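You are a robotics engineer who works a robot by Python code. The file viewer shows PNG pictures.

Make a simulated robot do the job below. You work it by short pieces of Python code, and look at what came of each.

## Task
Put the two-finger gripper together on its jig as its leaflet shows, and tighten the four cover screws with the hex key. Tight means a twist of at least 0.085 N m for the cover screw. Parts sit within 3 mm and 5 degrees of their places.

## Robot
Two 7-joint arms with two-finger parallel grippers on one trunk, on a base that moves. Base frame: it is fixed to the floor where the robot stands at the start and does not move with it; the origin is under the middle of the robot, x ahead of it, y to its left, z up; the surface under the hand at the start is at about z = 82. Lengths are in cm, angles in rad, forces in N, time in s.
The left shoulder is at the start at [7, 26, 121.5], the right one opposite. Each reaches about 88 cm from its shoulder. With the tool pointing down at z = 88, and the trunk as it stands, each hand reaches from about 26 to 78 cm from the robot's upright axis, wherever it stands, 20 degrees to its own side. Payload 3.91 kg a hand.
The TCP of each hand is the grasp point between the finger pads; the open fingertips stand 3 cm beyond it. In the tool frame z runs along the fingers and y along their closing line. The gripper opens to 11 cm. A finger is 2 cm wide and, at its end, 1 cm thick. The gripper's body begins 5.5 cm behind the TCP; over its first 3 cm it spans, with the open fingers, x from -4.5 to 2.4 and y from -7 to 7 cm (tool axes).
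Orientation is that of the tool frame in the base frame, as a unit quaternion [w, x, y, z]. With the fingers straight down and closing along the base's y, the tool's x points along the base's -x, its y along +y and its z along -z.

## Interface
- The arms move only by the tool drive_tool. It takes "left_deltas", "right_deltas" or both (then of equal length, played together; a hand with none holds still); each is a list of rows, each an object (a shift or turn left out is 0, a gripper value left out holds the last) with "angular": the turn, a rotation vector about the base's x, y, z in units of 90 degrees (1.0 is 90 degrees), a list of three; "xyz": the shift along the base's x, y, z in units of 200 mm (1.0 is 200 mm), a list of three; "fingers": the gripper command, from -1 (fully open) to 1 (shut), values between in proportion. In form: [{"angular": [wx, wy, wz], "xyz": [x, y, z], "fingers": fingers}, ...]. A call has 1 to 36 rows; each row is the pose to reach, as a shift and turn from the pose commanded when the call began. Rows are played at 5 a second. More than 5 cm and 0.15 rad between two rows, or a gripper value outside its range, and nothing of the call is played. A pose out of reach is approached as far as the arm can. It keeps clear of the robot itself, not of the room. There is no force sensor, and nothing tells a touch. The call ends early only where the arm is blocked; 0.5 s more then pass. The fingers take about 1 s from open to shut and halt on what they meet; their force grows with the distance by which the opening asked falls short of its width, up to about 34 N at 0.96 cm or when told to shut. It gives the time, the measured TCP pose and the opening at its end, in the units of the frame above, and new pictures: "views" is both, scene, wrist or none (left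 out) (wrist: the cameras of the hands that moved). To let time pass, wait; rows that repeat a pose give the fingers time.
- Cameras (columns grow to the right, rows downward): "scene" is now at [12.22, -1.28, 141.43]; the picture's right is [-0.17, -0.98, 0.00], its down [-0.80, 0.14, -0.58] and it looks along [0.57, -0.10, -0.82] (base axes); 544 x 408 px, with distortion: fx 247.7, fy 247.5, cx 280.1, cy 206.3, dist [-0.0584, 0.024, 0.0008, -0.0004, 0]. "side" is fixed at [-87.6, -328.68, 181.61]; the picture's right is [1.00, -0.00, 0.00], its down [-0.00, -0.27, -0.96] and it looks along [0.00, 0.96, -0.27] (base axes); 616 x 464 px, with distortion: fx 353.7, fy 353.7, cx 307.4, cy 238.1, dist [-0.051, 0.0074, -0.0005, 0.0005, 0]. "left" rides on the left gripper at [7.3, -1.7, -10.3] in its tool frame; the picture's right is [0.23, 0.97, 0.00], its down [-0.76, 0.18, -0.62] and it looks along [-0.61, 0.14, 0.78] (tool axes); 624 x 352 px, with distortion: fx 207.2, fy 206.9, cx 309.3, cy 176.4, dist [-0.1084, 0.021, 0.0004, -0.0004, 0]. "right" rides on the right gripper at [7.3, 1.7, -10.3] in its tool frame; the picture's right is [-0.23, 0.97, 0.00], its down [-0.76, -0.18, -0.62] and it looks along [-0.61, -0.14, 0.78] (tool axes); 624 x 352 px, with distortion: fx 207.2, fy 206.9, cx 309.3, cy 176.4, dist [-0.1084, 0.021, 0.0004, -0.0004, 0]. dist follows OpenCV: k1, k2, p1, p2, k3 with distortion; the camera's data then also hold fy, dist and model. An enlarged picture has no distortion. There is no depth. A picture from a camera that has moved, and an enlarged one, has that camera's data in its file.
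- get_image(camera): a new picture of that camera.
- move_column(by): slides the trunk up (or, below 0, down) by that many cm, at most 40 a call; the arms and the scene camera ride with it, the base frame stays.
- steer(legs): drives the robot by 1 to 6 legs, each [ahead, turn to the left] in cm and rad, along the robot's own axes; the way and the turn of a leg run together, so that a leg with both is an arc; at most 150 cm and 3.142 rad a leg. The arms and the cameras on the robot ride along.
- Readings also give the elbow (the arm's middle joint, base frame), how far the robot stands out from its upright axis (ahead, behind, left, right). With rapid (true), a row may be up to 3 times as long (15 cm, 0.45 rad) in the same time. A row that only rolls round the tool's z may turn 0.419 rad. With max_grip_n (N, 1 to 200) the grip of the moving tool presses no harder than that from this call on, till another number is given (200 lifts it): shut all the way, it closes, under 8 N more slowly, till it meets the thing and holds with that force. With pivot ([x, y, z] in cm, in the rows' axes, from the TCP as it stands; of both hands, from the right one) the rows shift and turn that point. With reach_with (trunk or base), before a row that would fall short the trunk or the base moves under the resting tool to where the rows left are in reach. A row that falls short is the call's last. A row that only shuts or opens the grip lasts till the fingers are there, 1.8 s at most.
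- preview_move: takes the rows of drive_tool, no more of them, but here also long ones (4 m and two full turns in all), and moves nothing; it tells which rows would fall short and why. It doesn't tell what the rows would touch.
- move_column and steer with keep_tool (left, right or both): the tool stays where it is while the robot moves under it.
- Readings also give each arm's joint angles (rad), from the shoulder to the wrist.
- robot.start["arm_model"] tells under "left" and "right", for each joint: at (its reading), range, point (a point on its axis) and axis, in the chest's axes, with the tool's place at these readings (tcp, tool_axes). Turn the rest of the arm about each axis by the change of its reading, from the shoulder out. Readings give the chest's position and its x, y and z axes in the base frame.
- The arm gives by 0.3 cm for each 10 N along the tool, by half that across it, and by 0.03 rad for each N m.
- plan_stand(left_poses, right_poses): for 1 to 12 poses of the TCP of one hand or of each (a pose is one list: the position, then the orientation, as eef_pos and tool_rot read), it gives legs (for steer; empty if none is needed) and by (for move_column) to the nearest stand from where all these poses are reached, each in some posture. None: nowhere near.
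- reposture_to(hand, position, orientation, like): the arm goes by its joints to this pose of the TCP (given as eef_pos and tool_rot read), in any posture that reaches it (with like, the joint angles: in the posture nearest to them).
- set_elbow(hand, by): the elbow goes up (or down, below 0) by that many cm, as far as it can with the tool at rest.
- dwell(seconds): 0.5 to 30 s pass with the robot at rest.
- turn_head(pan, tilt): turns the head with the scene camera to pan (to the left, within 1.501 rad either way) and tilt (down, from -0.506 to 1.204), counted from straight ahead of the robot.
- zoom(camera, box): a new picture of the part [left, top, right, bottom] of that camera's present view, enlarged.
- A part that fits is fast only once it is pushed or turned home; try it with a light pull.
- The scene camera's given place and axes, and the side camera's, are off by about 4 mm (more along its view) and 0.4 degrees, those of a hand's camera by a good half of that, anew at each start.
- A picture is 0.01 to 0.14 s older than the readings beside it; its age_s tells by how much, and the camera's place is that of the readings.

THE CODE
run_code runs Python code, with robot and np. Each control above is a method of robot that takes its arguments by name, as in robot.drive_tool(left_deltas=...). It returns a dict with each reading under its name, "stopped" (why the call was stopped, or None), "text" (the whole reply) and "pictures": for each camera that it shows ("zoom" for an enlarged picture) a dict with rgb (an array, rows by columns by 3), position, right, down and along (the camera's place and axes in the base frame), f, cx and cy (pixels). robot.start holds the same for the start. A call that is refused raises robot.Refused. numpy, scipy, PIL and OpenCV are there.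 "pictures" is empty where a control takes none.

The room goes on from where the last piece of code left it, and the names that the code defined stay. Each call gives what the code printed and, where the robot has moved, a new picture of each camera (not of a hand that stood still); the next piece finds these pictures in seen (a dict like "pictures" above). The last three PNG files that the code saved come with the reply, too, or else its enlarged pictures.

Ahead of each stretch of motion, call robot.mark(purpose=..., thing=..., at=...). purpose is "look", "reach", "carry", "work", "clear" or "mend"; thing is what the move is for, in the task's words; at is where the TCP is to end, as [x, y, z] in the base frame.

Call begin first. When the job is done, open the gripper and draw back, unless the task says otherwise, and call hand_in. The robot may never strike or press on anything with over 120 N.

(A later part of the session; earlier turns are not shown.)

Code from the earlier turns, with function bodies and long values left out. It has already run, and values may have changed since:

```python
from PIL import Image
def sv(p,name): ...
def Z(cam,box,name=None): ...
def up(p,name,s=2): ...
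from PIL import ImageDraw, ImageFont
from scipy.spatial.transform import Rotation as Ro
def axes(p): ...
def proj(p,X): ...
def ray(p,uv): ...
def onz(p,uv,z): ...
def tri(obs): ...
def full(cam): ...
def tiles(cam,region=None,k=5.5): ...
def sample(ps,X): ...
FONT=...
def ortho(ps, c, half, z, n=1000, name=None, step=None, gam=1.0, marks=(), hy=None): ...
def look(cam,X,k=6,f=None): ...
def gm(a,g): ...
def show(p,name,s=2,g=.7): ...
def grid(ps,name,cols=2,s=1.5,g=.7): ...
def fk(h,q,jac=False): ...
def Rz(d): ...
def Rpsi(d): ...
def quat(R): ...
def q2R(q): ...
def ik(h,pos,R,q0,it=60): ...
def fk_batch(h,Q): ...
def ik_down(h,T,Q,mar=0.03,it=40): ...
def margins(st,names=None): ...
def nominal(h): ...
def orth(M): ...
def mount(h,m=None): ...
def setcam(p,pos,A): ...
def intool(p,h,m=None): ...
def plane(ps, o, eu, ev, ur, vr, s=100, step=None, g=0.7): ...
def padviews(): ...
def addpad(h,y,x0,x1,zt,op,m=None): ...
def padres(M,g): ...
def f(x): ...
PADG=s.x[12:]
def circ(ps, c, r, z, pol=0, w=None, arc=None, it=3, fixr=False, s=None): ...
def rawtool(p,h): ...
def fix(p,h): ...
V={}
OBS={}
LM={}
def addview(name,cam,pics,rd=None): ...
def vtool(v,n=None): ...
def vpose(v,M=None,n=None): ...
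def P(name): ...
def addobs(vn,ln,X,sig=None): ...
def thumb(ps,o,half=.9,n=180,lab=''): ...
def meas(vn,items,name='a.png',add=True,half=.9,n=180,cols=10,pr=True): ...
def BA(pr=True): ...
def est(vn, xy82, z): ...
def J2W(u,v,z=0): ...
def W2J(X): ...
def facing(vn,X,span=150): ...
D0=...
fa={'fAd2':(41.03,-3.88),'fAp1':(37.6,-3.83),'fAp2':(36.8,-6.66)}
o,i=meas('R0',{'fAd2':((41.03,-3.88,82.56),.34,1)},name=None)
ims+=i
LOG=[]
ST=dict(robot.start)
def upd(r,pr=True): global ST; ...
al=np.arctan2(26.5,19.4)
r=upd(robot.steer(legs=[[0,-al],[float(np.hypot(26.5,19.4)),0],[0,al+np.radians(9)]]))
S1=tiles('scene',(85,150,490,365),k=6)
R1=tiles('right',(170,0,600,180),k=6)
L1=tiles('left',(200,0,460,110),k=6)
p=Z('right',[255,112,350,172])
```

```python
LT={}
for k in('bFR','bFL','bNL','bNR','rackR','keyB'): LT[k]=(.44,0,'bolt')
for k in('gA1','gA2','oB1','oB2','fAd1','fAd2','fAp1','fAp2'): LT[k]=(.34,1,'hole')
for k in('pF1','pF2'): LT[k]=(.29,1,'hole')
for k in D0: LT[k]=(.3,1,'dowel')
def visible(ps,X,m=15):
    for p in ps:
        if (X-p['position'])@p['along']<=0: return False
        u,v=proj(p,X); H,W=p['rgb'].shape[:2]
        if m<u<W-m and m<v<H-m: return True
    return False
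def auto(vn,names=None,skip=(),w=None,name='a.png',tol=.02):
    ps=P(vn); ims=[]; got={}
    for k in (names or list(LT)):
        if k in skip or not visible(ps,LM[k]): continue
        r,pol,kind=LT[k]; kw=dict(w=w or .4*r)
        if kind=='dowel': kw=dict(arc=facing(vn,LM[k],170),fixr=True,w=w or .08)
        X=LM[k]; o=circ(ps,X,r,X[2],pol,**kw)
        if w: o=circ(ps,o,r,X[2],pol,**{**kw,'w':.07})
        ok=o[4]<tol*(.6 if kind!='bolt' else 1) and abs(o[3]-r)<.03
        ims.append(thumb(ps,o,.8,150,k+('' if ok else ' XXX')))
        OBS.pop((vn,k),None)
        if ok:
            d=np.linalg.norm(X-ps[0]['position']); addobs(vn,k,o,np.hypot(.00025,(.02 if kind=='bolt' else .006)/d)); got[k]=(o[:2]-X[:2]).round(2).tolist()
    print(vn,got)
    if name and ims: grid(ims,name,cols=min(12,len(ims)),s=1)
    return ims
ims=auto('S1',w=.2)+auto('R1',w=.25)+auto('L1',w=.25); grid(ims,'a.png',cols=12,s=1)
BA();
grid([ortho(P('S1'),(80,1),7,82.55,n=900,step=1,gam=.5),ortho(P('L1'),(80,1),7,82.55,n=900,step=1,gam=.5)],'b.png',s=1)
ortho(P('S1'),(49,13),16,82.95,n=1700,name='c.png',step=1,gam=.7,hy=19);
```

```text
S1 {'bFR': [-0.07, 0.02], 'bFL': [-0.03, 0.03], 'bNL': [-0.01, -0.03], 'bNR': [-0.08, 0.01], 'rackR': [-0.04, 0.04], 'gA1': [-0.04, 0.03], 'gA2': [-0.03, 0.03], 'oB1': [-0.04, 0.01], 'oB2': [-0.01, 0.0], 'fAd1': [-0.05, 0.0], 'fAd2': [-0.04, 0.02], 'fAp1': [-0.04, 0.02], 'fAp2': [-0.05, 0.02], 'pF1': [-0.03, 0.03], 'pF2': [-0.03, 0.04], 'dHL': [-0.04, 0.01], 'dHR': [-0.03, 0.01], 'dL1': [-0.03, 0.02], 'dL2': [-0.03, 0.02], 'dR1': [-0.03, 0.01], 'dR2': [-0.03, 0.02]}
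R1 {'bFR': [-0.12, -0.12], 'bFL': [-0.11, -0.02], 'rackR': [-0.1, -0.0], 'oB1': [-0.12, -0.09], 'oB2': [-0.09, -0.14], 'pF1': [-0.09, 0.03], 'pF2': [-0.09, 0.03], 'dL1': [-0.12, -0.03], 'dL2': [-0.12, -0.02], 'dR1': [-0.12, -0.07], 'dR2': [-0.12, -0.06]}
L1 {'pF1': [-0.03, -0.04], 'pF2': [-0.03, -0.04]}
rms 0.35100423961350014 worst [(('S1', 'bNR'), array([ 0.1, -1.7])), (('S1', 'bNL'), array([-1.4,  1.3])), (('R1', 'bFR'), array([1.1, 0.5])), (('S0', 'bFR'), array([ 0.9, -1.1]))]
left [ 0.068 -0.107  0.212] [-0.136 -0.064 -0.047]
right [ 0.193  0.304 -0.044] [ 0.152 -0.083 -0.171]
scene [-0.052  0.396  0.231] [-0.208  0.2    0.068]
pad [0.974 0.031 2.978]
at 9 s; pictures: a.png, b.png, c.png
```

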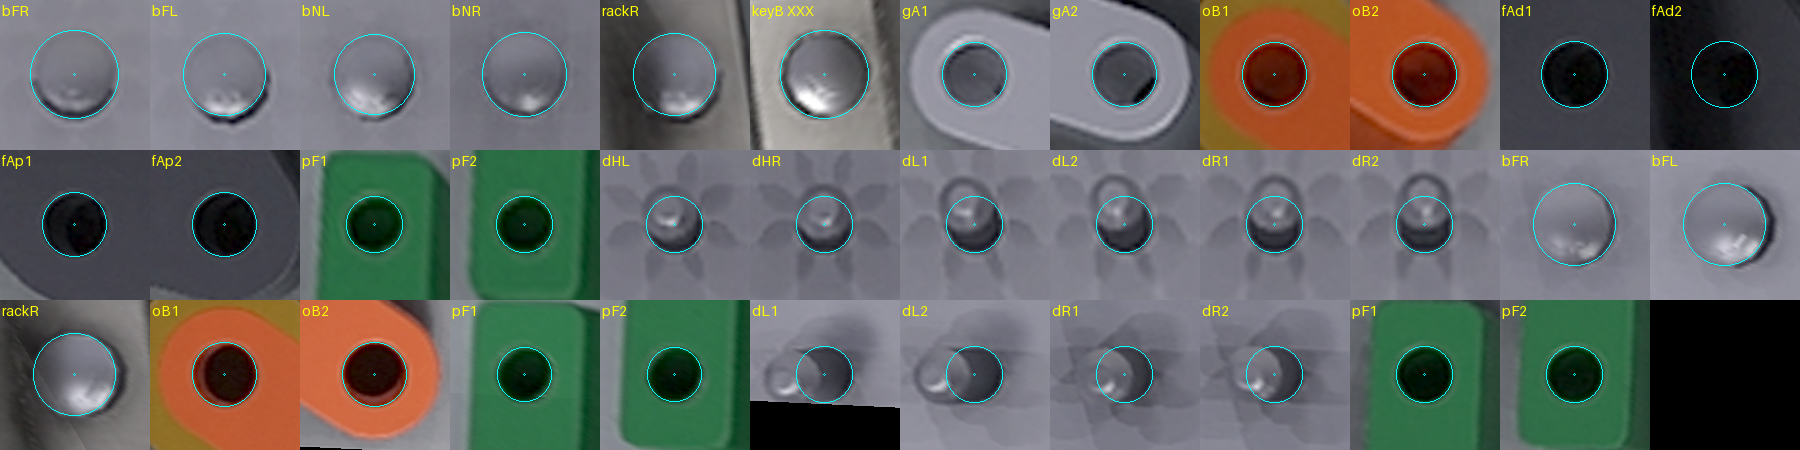

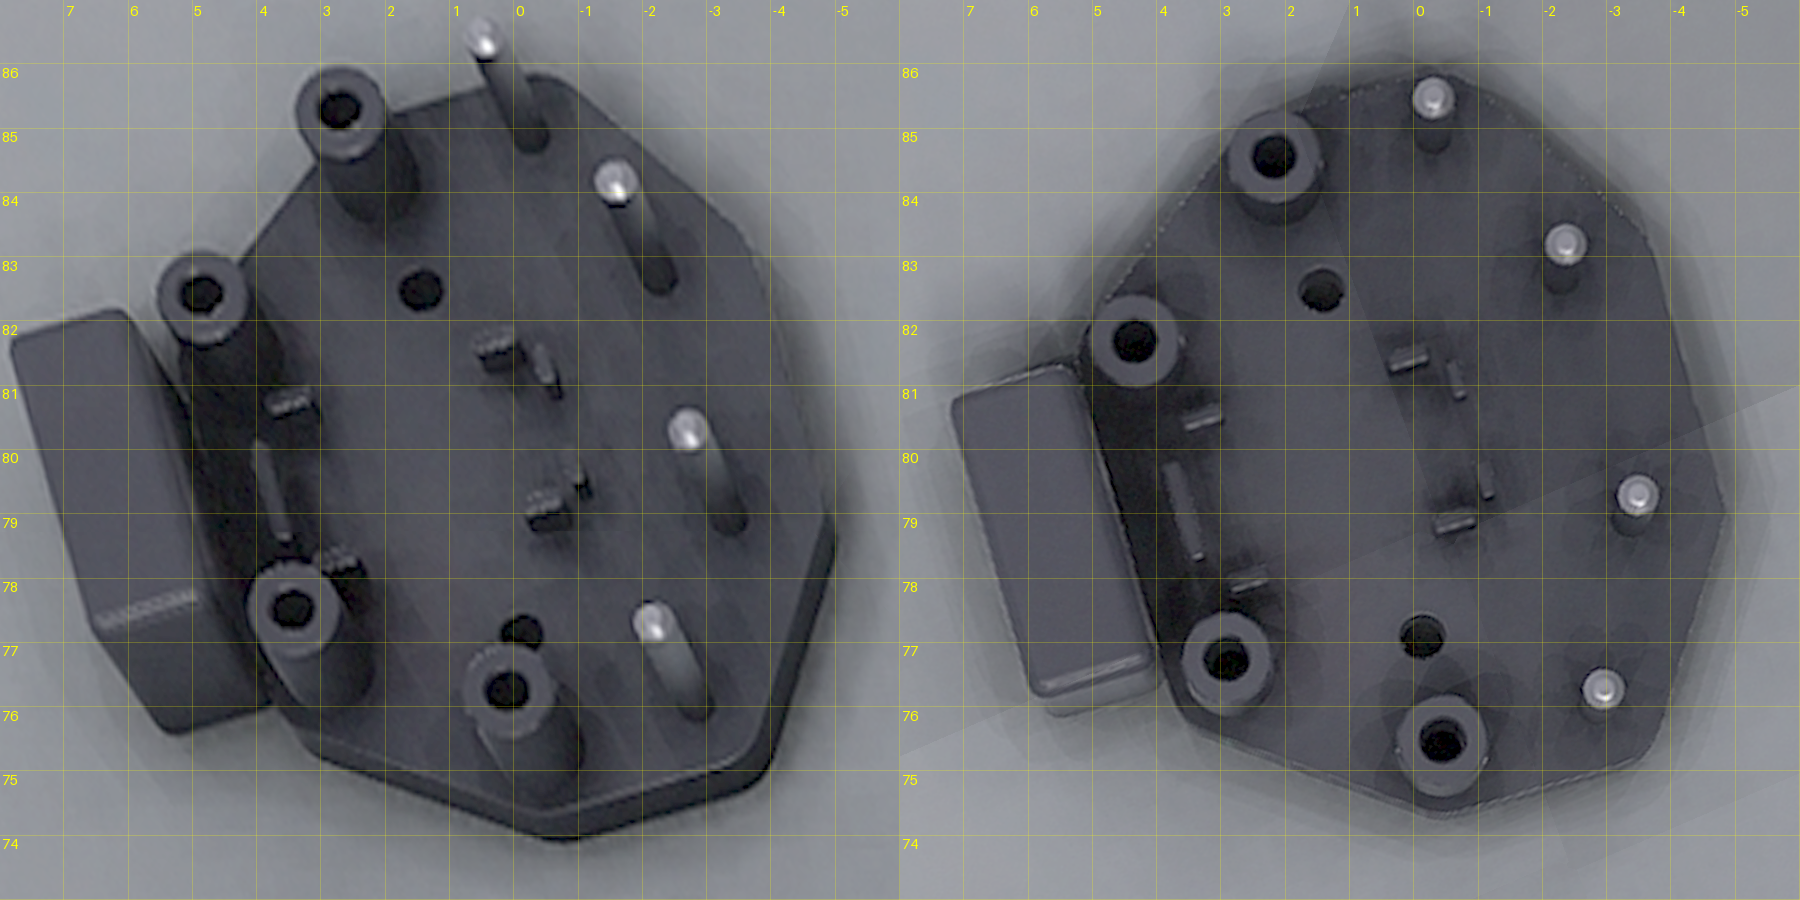

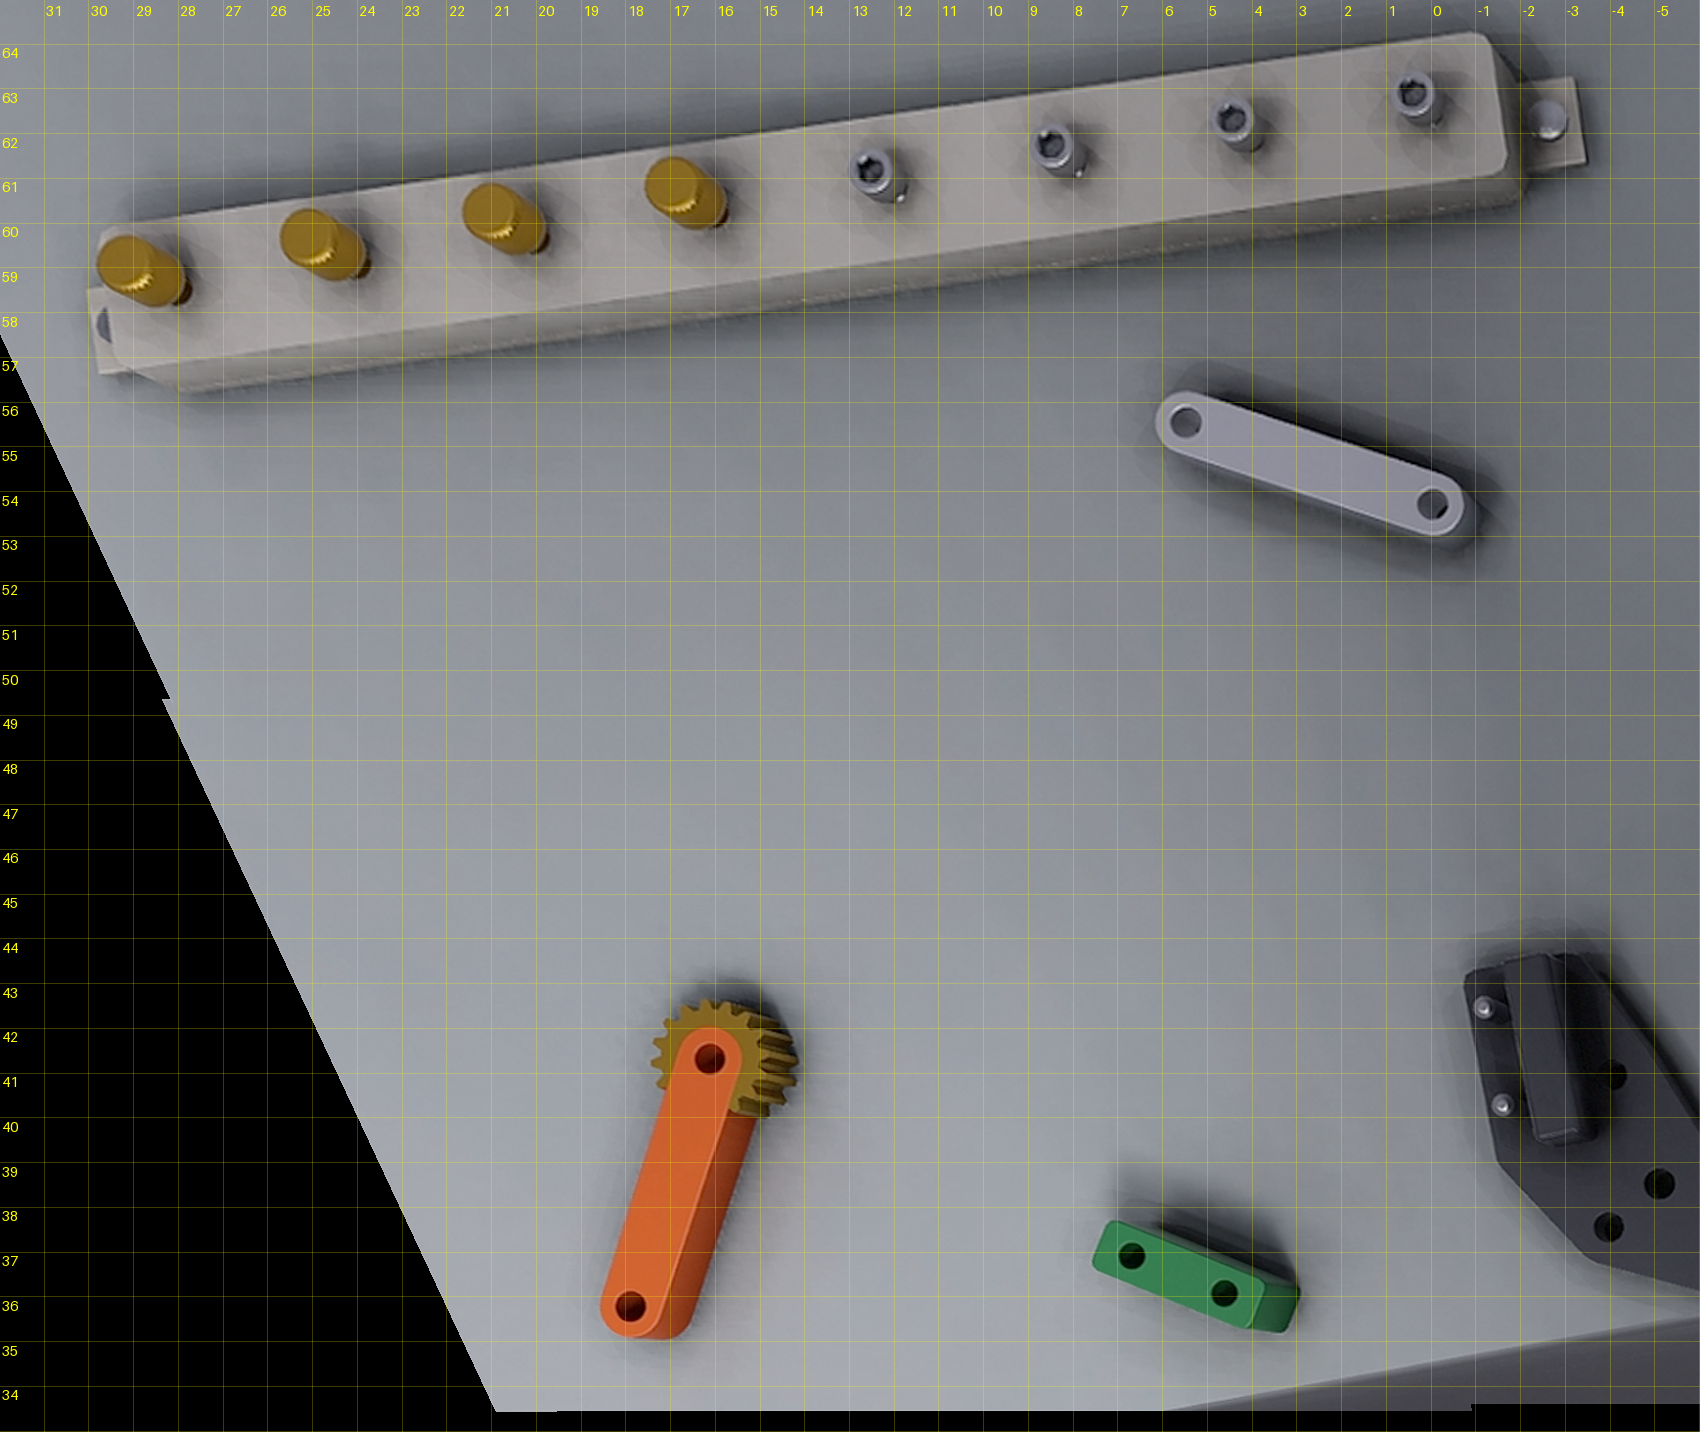

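```python
def lift(vn,xy,z0,z):
    c=vpose(V[vn])[0]; d=np.array([xy[0],xy[1],z0])-c; return c+d*(z-c[2])/d[2]
def newlm(vn,k,xy,z0,z,r,pol=1,kind='hole'):
    LM[k]=lift(vn,xy,z0,z); LT[k]=(r,pol,kind)
hs={'hdL':(82.47,1.43),'hdR':(77.09,-.13)}
for k,X in hs.items(): newlm('L1',k,X,82.55,82.56,.34)
for k,X in {'hb1L':(84.55,2.17),'hb2L':(81.68,4.35),'hb2R':(76.72,2.9),'hb1R':(75.47,-.46)}.items(): newlm('L1',k,X,82.55,84.15,.34)
for k,X in {'hp2L':(85.47,-.32),'hp1L':(83.2,-2.37),'hp1R':(79.28,-3.5),'hp2R':(76.27,-2.95)}.items(): newlm('L1',k,X,82.55,84.6,.3,-1,'tip')
for k,X in {'oA1':(41.3,16.13),'oA2':(35.78,17.9)}.items(): newlm('S1',k,X,82.95,82.95,.34)
for k,X in {'pN1':(36.9,6.7),'pN2':(36.07,4.63)}.items(): newlm('S1',k,X,82.95,83.77,.29)
for k,X in {'gB1':(71.15,-55.27),'gB2':(74.38,-60.13)}.items(): newlm('S1',k,X,82.55,82.95,.34)
for k,X in {'fBd2':(75.18,-66.65),'fBd1':(74.9,-69.3),'fBp1':(76.3,-69.88),'fBp2':(73.8,-71.48)}.items(): newlm('S1',k,X,82.55,82.56,.34)
for k,X in {'cp1L':(89.0,-62.55),'cp2L':(87.03,-65.42),'cb1L':(87.12,-67.92),'cb2L':(89.83,-69.08),'cb2R':(93.7,-68.92),'cb1R':(96.3,-67.5),'cp2R':(96.18,-65.02),'cp1R':(94.0,-62.33)}.items(): newlm('S1',k,X,82.55,82.45,.32)
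newlm('S1','cled',(92.93,-66.5),82.55,84.0,.33,-1)
for i,X in enumerate([(59.1,29.2),(59.7,25.1),(60.3,21.05),(60.9,16.97)]): newlm('S1','bp%d'%i,X,82.95,85.3,.6,0,'head')
hn=[k for k in LT if k[0]=='h']; on=[k for k in LT if k[:2] in('oA','pN','gB','fB','cp','cb','cl','bp')]
ims=auto('L1',hn+on,w=.2)+auto('S1',[k for k in hn if k!='hdR']+on,w=.25)+auto('R1',hn+on,w=.25)
grid(ims,'a.png',cols=12,s=1); BA()
for k in hn+on: print(k,LM[k],sum(o[1]==k for o in OBS))
```

```text
L1 {'hdL': [0.01, 0.0], 'hdR': [0.0, 0.01], 'hb1L': [0.02, 0.01], 'hb2L': [0.01, -0.0], 'hb2R': [0.04, 0.02], 'hb1R': [0.02, 0.02], 'hp2L': [0.01, 0.02], 'hp1L': [-0.0, 0.01], 'hp1R': [0.01, 0.01], 'hp2R': [0.01, 0.0]}
S1 {'hdL': [0.01, 0.01], 'hb2L': [-0.07, -0.05], 'hb2R': [-0.05, -0.05], 'hb1R': [-0.07, -0.06], 'hp1L': [-0.04, -0.01], 'hp1R': [-0.02, -0.02], 'oA1': [0.03, -0.0], 'oA2': [0.01, 0.0], 'pN1': [0.02, -0.01], 'pN2': [0.02, -0.0], 'gB1': [0.05, -0.11], 'gB2': [0.05, -0.13], 'fBd2': [0.04, -0.15], 'fBd1': [0.04, -0.14], 'fBp1': [0.03, -0.14], 'fBp2': [0.04, -0.14], 'cp1L': [0.07, -0.13], 'cp2L': [0.07, -0.15], 'cb1L': [0.08, -0.15], 'cb2L': [0.07, -0.17], 'cb2R': [0.11, -0.17], 'cb1R': [0.1, -0.18], 'cp2R': [0.12, -0.17], 'cp1R': [0.09, -0.15], 'bp0': [0.01, 0.01], 'bp1': [0.01, 0.01], 'bp2': [-0.02, -0.01], 'bp3': [-0.02, -0.01]}
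R1 {'hdL': [0.04, 0.03], 'hdR': [0.02, 0.02], 'hb1L': [0.02, -0.12], 'hb2L': [0.01, -0.14], 'hb2R': [0.02, -0.14], 'hb1R': [-0.01, -0.11], 'hp2L': [0.03, -0.02], 'hp1L': [0.02, -0.04], 'hp1R': [0.03, -0.04], 'hp2R': [0.01, -0.06], 'gB1': [0.1, -0.15], 'gB2': [0.11, -0.18], 'fBd2': [0.11, -0.2], 'fBd1': [0.11, -0.21], 'fBp1': [0.1, -0.22], 'fBp2': [0.11, -0.23], 'cp1L': [0.2, -0.21], 'cp2L': [0.19, -0.23], 'cb1L': [0.21, -0.23], 'cb2L': [0.2, -0.26], 'cp2R': [0.25, -0.25], 'cp1R': [0.21, -0.23], 'cled': [0.23, -0.26]}
rms 0.3043588503753831 worst [(('S1', 'bNR'), array([ 0.2, -1.8])), (('S1', 'bNL'), array([-1.3,  1.3])), (('R1', 'bFR'), array([1.2, 0.8])), (('R0', 'bFR'), array([-0.9, -1. ]))]
left [ 0.068 -0.098  0.212] [-0.107 -0.066 -0.04 ]
right [ 0.185  0.308 -0.043] [ 0.163 -0.062 -0.159]
scene [-0.093  0.434  0.226] [-0.176  0.241  0.057]
pad [0.973 0.03  2.977]
hdL [82.484  1.414 82.57 ] 3
hdR [77.1   -0.144 82.559] 2
hb1L [84.16   2.105 83.984] 2
hb2L [81.366  4.219 83.972] 3
hb2R [76.558  2.824 83.97 ] 3
hb1R [75.307 -0.45  84.004] 3
hp2L [84.877 -0.304 84.534] 2
hp1L [82.682 -2.291 84.53 ] 3
hp1R [78.923 -3.38  84.529] 3
hp2R [76.01  -2.861 84.523] 2
oA1 [41.333 16.107 82.941] 1
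oA2 [35.802 17.877 82.937] 1
pN1 [36.865  6.295 83.762] 1
pN2 [36.037  4.253 83.764] 1
gB1 [ 70.99  -55.243  82.943] 2
gB2 [ 74.205 -60.108  82.931] 2
fBd2 [ 75.257 -66.856  82.524] 2
fBd1 [ 74.971 -69.503  82.537] 2
fBp1 [ 76.356 -70.092  82.532] 2
fBp2 [ 73.869 -71.701  82.528] 2
cp1L [ 89.296 -62.856  82.328] 2
cp2L [ 87.303 -65.745  82.338] 2
cb1L [ 87.416 -68.259  82.329] 2
cb2L [ 90.119 -69.447  82.341] 2
cb2R [ 93.824 -69.14   82.58 ] 1
cb1R [ 96.423 -67.727  82.58 ] 1
cp2R [ 96.511 -65.354  82.374] 2
cp1R [ 94.284 -62.631  82.38 ] 2
cled [ 91.723 -65.815  84.138] 1
bp0 [58.165 27.302 85.289] 1
bp1 [58.741 23.35  85.293] 1
bp2 [59.305 19.426 85.278] 1
bp3 [59.877 15.489 85.278] 1
at 9 s; pictures: a.png
```

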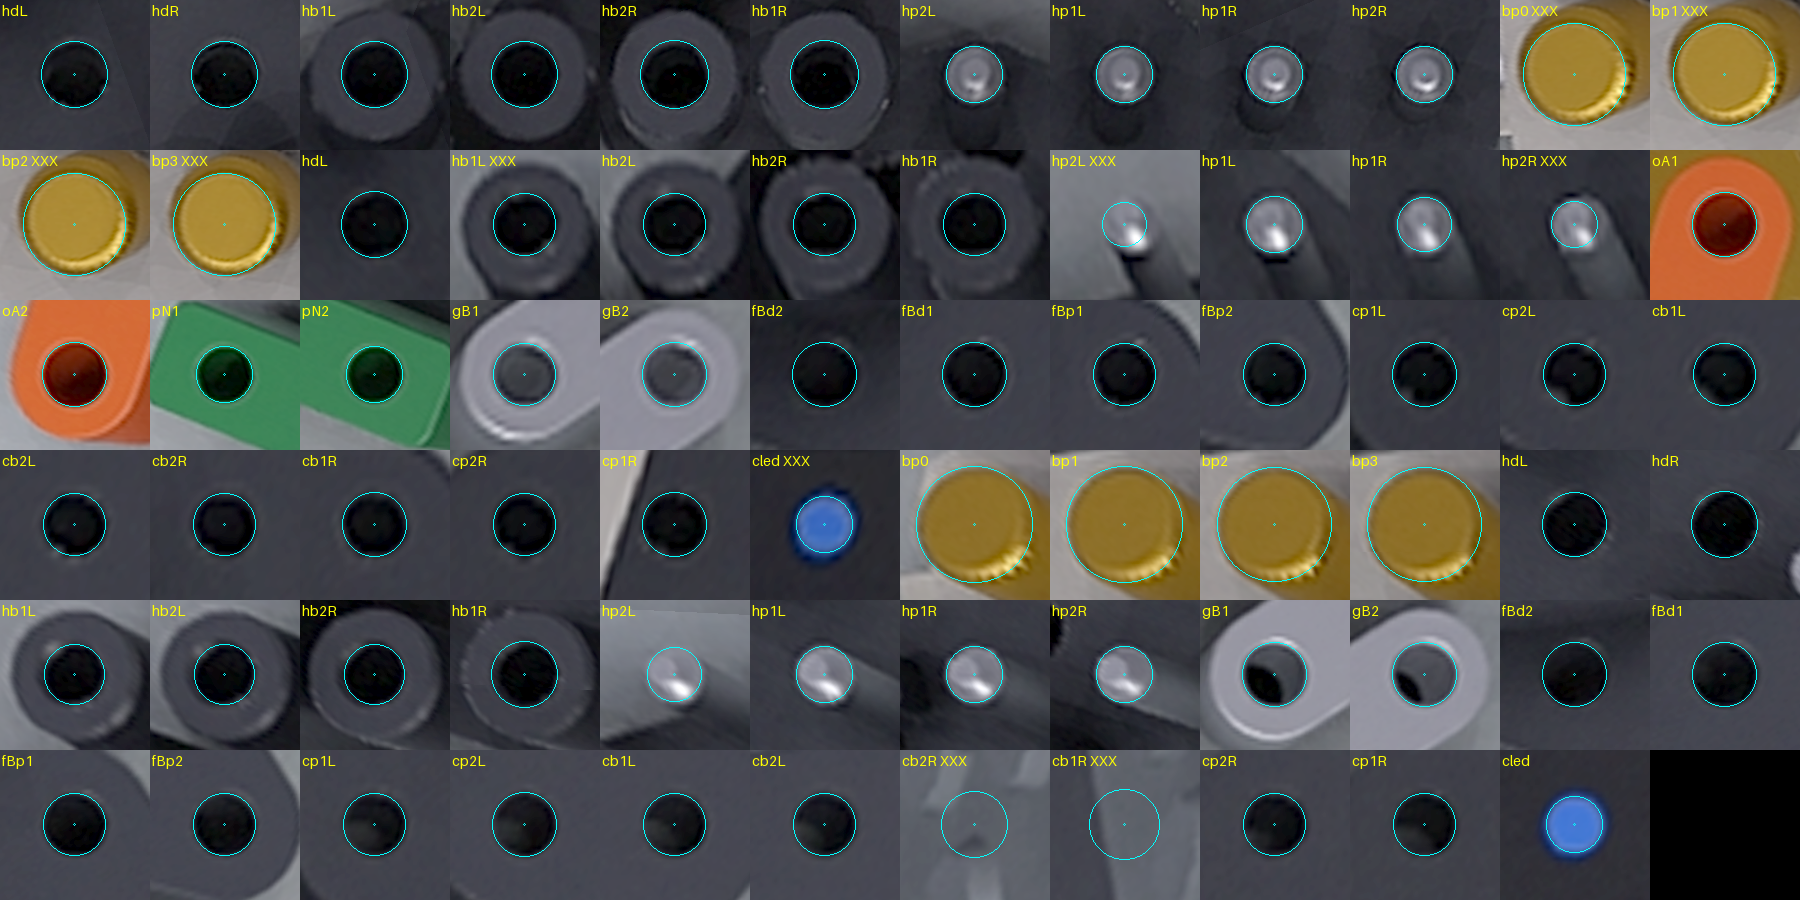

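```python
def F2W(F,u,v,z=0): return np.array([*(np.array(F[:2])+Rz(F[2])[:2,:2]@np.array([u,v])),z])
def W2F(F,X): return np.r_[Rz(-F[2])[:2,:2]@(np.array(X[:2])-np.array(F[:2])),X[2] if len(X)>2 else 0]
def ofr(ps,F,z,ur,vr,s=80,step=1,g=.55,marks=(),polys=()):
    us=ur[1]-(np.arange(int((ur[1]-ur[0])*s))+.5)/s; vs=vr[1]-(np.arange(int((vr[1]-vr[0])*s))+.5)/s
    R=Rz(F[2]); X=np.array([F[0],F[1],z])+us[:,None,None]*R[:,0]+vs[None,:,None]*R[:,1]
    I=Image.fromarray(gm(sample(ps,X),g)); D=ImageDraw.Draw(I,'RGBA')
    px=lambda u,v:((vr[1]-v)*s-.5,(ur[1]-u)*s-.5)
    if step:
        for u in np.arange(np.ceil(ur[0]/step)*step,ur[1],step):
            q=px(u,0)[1]; D.line([0,q,I.width,q],fill=(255,255,0,60)); D.text((2,q),'%g'%round(u,2),fill=(255,255,0,255),font=FONT)
        for v in np.arange(np.ceil(vr[0]/step)*step,vr[1],step):
            q=px(0,v)[0]; D.line([q,0,q,I.height],fill=(255,255,0,60)); D.text((q+2,2),'%g'%round(v,2),fill=(255,255,0,255),font=FONT)
    for m in marks:
        a,b=px(m[0],m[1]); r=m[2]*s; D.ellipse([a-r,b-r,a+r,b+r],outline=(0,255,255,255))
    for pl in polys: D.line([px(*q) for q in list(pl)+[pl[0]]],fill=(255,0,255,255))
    return I
def azi(d): return float(np.degrees(np.arctan2(d[1],d[0])))
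d=sum(LM[a+'L']-LM[a+'R'] for a in('hd','hb1','hb2','hp1','hp2')); o=(LM['hdL']+LM['hdR'])/2
FH=(o[0],o[1],azi(d)-90); print(FH)
for k in hn: print(k,W2F(FH,LM[k]))
grid([ofr(P(v),FH,84.35,(-6.5,0),(-3.5,3.5),s=85,step=.5) for v in('L1','S1','R1')]+[ofr(P(v),FH,82.85,(-4,2.5),(-3.5,3.5),s=85,step=.5) for v in('L1','S1','R1')],'a.png',cols=3,s=1)
JC=np.mean([LM[k] for k in('bFR','bFL','bNL','bNR')],0)
for l in D0: print(l,W2J(LM[l]))
```

```text
(np.float64(79.79202481950581), np.float64(0.6349875344031369), -73.877032398638)
hdL [-0.001  2.803 82.57 ]
hdR [ 0.001 -2.803 82.559]
hb1L [-0.199  4.605 83.984]
hb2L [-3.006  2.508 83.972]
hb2R [-3.001 -2.499 83.97 ]
hb1R [-0.204 -4.61  84.004]
hp2L [ 2.314  4.624 84.534]
hp1L [ 3.613  1.964 84.53 ]
hp1R [ 3.616 -1.95  84.529]
hp2R [ 2.309 -4.604 84.523]
dHL [-4.46   2.818 82.755]
dHR [-4.47  -2.79  82.761]
dL1 [ 5.173  5.713 82.75 ]
dL2 [ 7.777  5.11  82.75 ]
dR1 [ 5.157 -5.704 82.739]
dR2 [ 7.762 -5.105 82.745]
at 9 s; pictures: a.png
```

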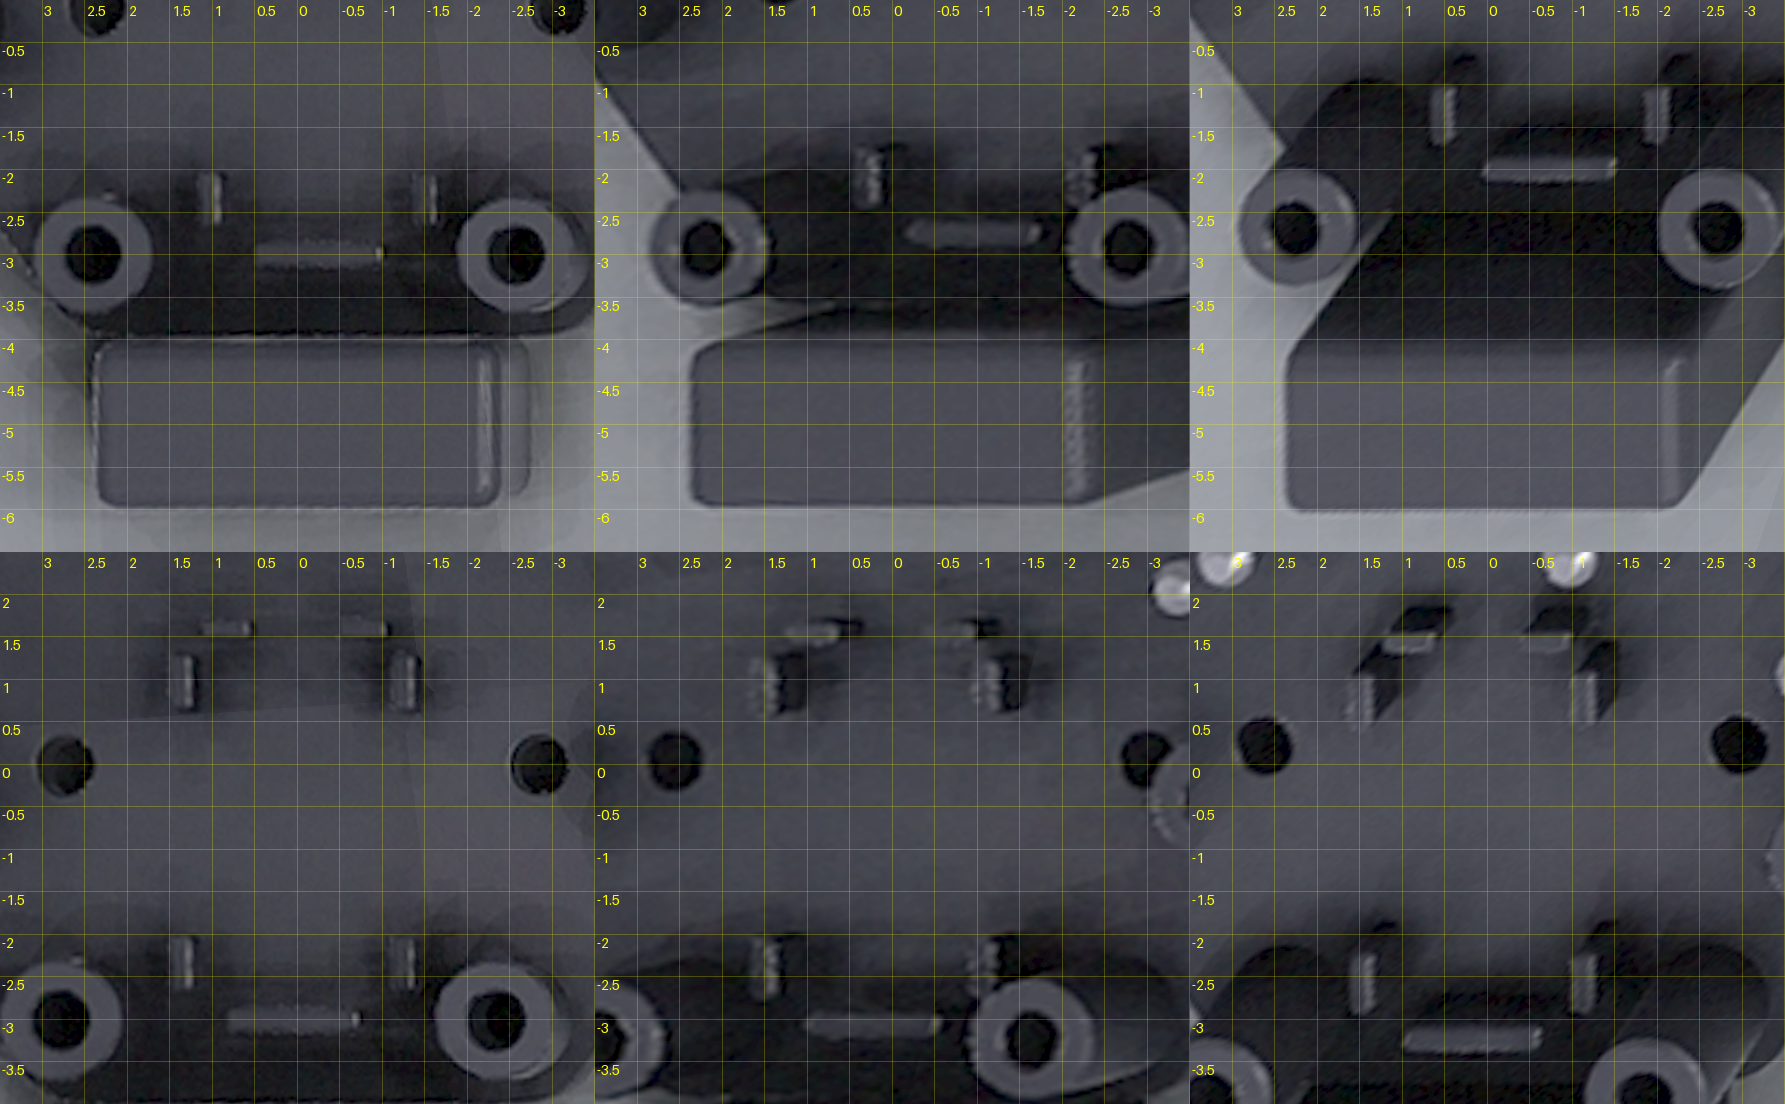

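```python
ZT=81.95; ZJ=82.75; TIP=2.98
PSI={'left':10.2,'right':10.3}; CUR={}; GRIP={'left':-1.,'right':-1.}
def psiR(R,near):
    a=azi(-R[:,0]+np.array([R[1,1],-R[0,1],0])); return near+(a-near+180)%360-180
def sync(h):
    R=q2R(ST[h+'_tool_rot']); PSI[h]=psiR(R,PSI[h]); CUR[h]=np.array(ST[h+'_eef_pos'],float)
for h in PSI: sync(h)
def gcmd(op): return float(np.clip(1-2*op/11,-1,1))
def sstep(t): t=np.clip(t,0,1); return t*t*(3-2*t)
def plan(h,T,psi=None,op=None,a=0,b=0,up0=None,up1=None,v=4.4,vb=1.2,va=1.5,gs=(.1,.7),via=None):
    # straight up by a, a curve, straight down by b; returns rows of (pos, yaw, grip)
    P0=CUR[h]; T=np.array(T,float); psi=PSI[h] if psi is None else psi; ez=np.array([0,0,1.])
    A=P0+a*ez; B=T+b*ez; L=np.linalg.norm((B-A)[:2])
    u0=(min(.3*L,8) if a else 0) if up0 is None else up0; u1=(min(.3*L,8) if b else 0) if up1 is None else up1
    C=[A,A+u0*ez]+[np.array(x,float) for x in (via or [])]+[B+u1*ez,B]
    t=np.linspace(0,1,400); n=len(C)-1
    from math import comb
    cv=sum(comb(n,i)*(t**i*(1-t)**(n-i))[:,None]*C[i] for i in range(n+1))
    sl=np.r_[0,np.cumsum(np.linalg.norm(np.diff(cv,axis=0),axis=1))]; w=sl/sl[-1] if sl[-1]>1e-6 else t
    g0=GRIP[h]; g1=g0 if op is None else gcmd(op)
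    pts=np.c_[cv,PSI[h]+(psi-PSI[h])*w,g0+(g1-g0)*sstep((w-gs[0])/(gs[1]-gs[0]))]; sp=np.full(len(pts),v)
    if a: s=np.linspace(0,1,60,endpoint=False)[:,None]; pts=np.r_[np.c_[P0+s*a*ez,np.full(60,PSI[h]),np.full(60,g0)],pts]; sp=np.r_[np.full(60,va),sp]
    if b: s=np.linspace(0,1,61)[1:,None]; pts=np.r_[pts,np.c_[B-s*b*ez,np.full(60,psi),np.full(60,g1)]]; sp=np.r_[sp,np.full(60,vb)]
    d=np.diff(pts,axis=0); c=np.maximum(np.linalg.norm(d[:,:3],axis=1)/sp[1:],np.abs(d[:,3])/8.4)+1e-9
    cs=np.r_[0,np.cumsum(c)]; tot=cs[-1]
    N=max(int(np.ceil(tot+2)),3) if tot>.6 else 2
    wv=np.ones(N); 
    if N>=4: wv[0]=wv[-1]=.3; wv[1]=wv[-2]=.7
    elif N==3: wv[0]=wv[-1]=.5
    k=np.cumsum(wv)/wv.sum()*tot
    return np.stack([np.interp(k,cs,pts[:,i]) for i in range(5)],1)
def rows_of(h,pl,p0,y0,tilt=None):
    out=[]
    for i,r in enumerate(pl):
        rv=np.array([0,0,np.radians(r[3]-y0)])
        if tilt is not None: rv=(Ro.from_rotvec(np.array(tilt)*(i+1)/len(pl))*Ro.from_rotvec(rv)).as_rotvec()
        out.append({'xyz':((r[:3]-p0)/20).tolist(),'angular':(rv/(np.pi/2)).tolist(),'fingers':float(np.clip(r[4],-1,1))})
    return out
def prev(h,pl):
    idx=np.unique(np.linspace(0,len(pl)-1,min(36,len(pl))).round().astype(int))
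    return robot.preview_move(**{h+'_deltas':rows_of(h,pl[idx],CUR[h],PSI[h])})['text']
def play(pls,tilt=None,**kw):
    n=max(len(p) for p in pls.values()); pls={h:np.r_[p,np.repeat(p[-1:],n-len(p),0)] for h,p in pls.items()}
    base={h:(CUR[h].copy(),PSI[h]) for h in pls}; nc=-(-n//36); cuts=np.linspace(0,n,nc+1).round().astype(int)
    for i,j in zip(cuts[:-1],cuts[1:]):
        r=upd(robot.drive_tool(**{h+'_deltas':rows_of(h,p[i:j],*base[h],tilt if i==0 else None) for h,p in pls.items()},**kw))
        for h,p in pls.items(): base[h]=(p[j-1,:3],p[j-1,3]); PSI[h]=p[j-1,3]; GRIP[h]=p[j-1,4]
        if r.get('stopped'): break
    for h,p in pls.items():
        sync(h); R=q2R(ST[h+'_tool_rot'])
        print(h,'t',ST['t'],'rows',n,'at',CUR[h],'err',CUR[h]-p[-1,:3],'psi %.2f (%.2f)'%(PSI[h],PSI[h]-p[-1,3]),'tilt',np.degrees(R[:2,2]).round(2),'w',ST[h+'_gripper_width'],'q',ST[h+'_joint angles'],'cz',ST['chest position'][2])
    ex=[l for l in r['text'].split('\n') if not any(l.startswith(s) for s in('t:','left_','right_','trunk','robot x','stands','chest','head'))]
    if ex: print(ex)
    return r
gH=F2W(FH,-5.15,0,ZT+.4+TIP)
pl=plan('left',gH+[0,0,3.5],FH[2]+180-360,op=7,b=1.5,up1=8)
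print(len(pl),prev('left',pl)); print(prev('left',np.r_[pl,[[*gH,pl[-1,3],0]]]))
```

```text
35 every row is in reach
every row is in reach
at 9 s; pictures: scene, side
```

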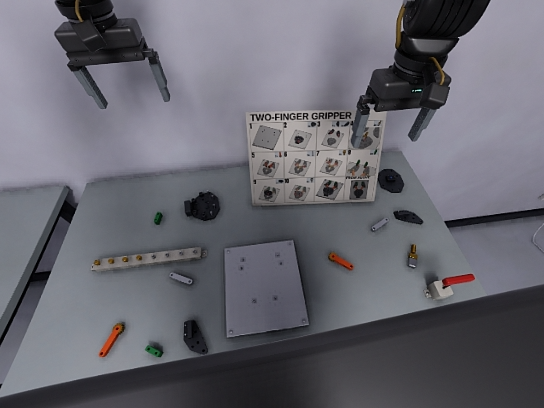

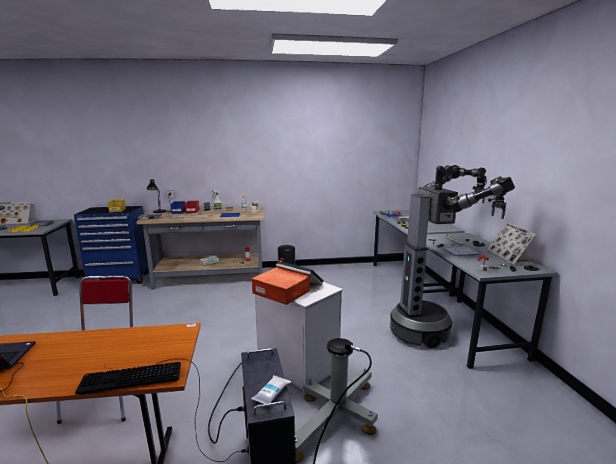

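```python
robot.mark(purpose='reach',thing='gripper housing',at=gH.tolist())
play({'left':pl})
def snap(vn,cam,pts,k=4.,extra=()):
    # still, enlarged pictures round the given world points
    f=full(cam); addview(vn,cam,[f],dict(ST)); pos,A=vpose(V[vn]); fc=setcam(f,pos,A); H,W=f['rgb'].shape[:2]; w,h=W/k,H/k
    pics=[]; todo=[proj(fc,np.array(X[:3],float)) for X in pts if (np.array(X[:3])-pos)@A[2]>1]
    todo=[q for q in todo if 2<q[0]<W-2 and 2<q[1]<H-2]; m=np.array([w*.5-12,h*.5-12]) if cam!='scene' else np.array([w*.5-6,h*.5-6])
    while todo:
        q=todo[0]; grp=[q]
        for x in todo[1:]:
            g=np.array(grp+[x]); 
            if ((g.max(0)-g.min(0))<2*m).all(): grp.append(x)
        g=np.array(grp); c=(g.max(0)+g.min(0))/2; todo=[x for x in todo if not any(x is y for y in grp)]
        l=min(max(c[0]-w/2,0),W-w); t=min(max(c[1]-h/2,0),H-h)
        pics.append(Z(cam,[int(round(l)),int(round(t)),int(round(l+w)),int(round(t+h))]))
    V[vn]['pics']=pics+[f]
    return vn
hn2=[k for k in hn if LT[k][2]=='hole']
snap('L2','left',[LM[k] for k in hn+['pF1','pF2']]+[F2W(FH,-5,v,84.35) for v in(-2,2)],k=4)
auto('L2',hn2+['pF1','pF2'],w=.2); BA()
print(vtool(V['L2'])[0],V['L2']['n'],CUR['left'])
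```

```text
left t 16.7 rows 35 at [78.18  5.76 88.79] err [-0.182  0.178 -0.04 ] psi -253.90 (-0.02) tilt [ 0. -0.] w 6.98 q [1.487, 0.183, -2.185, 0.956, -0.99, 0.274, -2.159] cz 131.58
["left joints allow a turn about the tool's z of: [1.047, -5.585]"]
L2 {'hdL': [-0.09, 0.13], 'hdR': [-0.15, 0.11], 'hb1L': [-0.07, 0.12], 'hb2L': [-0.12, 0.13], 'hb2R': [-0.19, 0.14]}
rms 0.3566843005605231 worst [(('S1', 'bNR'), array([ 0.2, -1.8])), (('S1', 'bNL'), array([-1.3,  1.3])), (('R1', 'bFR'), array([1.3, 0.6])), (('R1', 'hb2R'), array([ 1.2, -0.2]))]
left [ 0.113 -0.117  0.162] [-0.132 -0.094 -0.063]
right [ 0.232  0.304 -0.099] [ 0.111 -0.092 -0.173]
scene [-0.06   0.43   0.184] [-0.142  0.188  0.097]
pad [0.979 0.059 2.99 ]
[78.381  5.711 88.791] [ 0.006 -0.032 -0.073 -0.    -0.     0.001] [78.18  5.76 88.79]
at 17 s; pictures: scene, left, side, a.png
```

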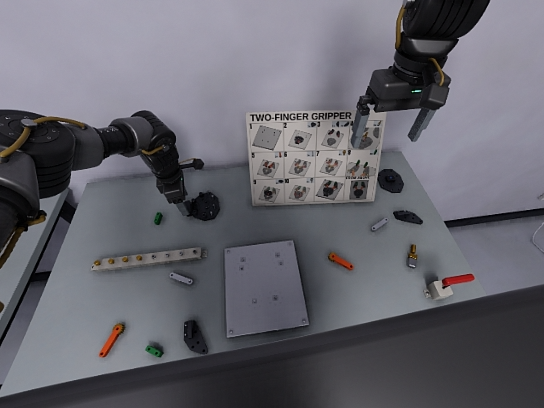

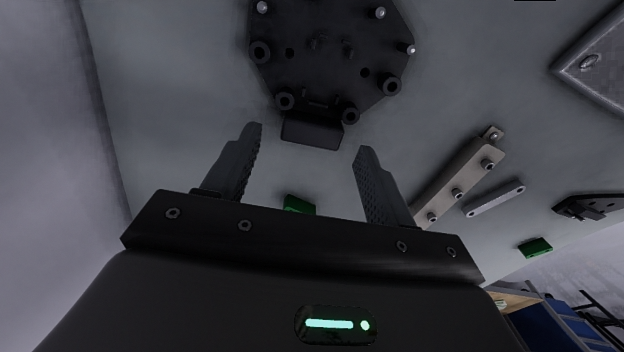

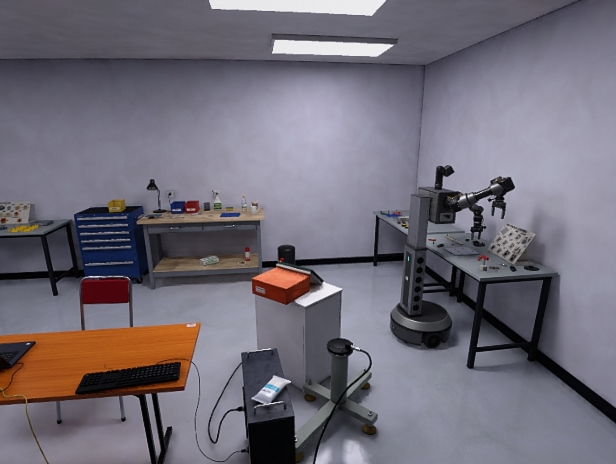

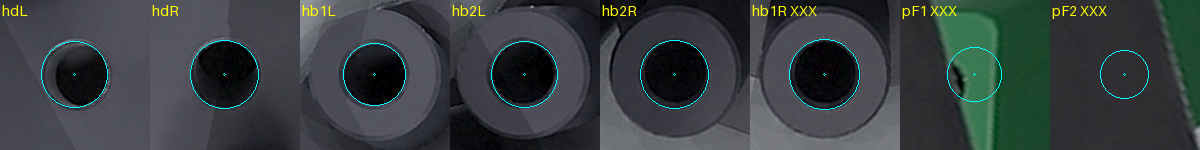

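```python
def best(ps,X):
    sc=[]
    for p in ps:
        u,v=proj(p,np.array(X[:3],float)); H,W=p['rgb'].shape[:2]; m=min(u,v,W-1-u,H-1-v)
        d=np.linalg.norm(np.array(X[:3])-p['position']); mc=m*d/p['f']
        sc.append((min(mc,.9)*10+(p['f']>400)*5+p['f']*1e-3+mc*.01) if m>0 else -1e3+m)
    return [ps[int(np.argmax(sc))]]
_circ=circ
def circ(ps,c,r,z,*a,**k): return _circ(best(ps,[c[0],c[1],z]),c,r,z,*a,**k)
_thumb=thumb
def thumb(ps,o,*a,**k): return _thumb(best(ps,o),o,*a,**k)
def padshot(h):
    op=ST[h+'_gripper_width']; f=intool(full(h),h); ims=[]
    for sy in(-1,1):
        y=sy*(op/2+PADG[1]); u,v=proj(f,np.array([0,y,2.4])); p=Z(h,[int(u-52),int(v-29),int(u+52),int(v+29)])
        ims.append(plane(intool(p,h),[0,y,0],[1,0,0],[0,0,1],(-1.5,1.5),(1.5,3.5),s=280,step=.25,g=.5))
    return ims
grid(padshot('left'),'a.png',s=1)
ofr(P('L2'),FH,84.35,(-7,1),(-6,6),s=120,step=.5).save('b.png')
```

```text
at 17 s; pictures: a.png, b.png
```

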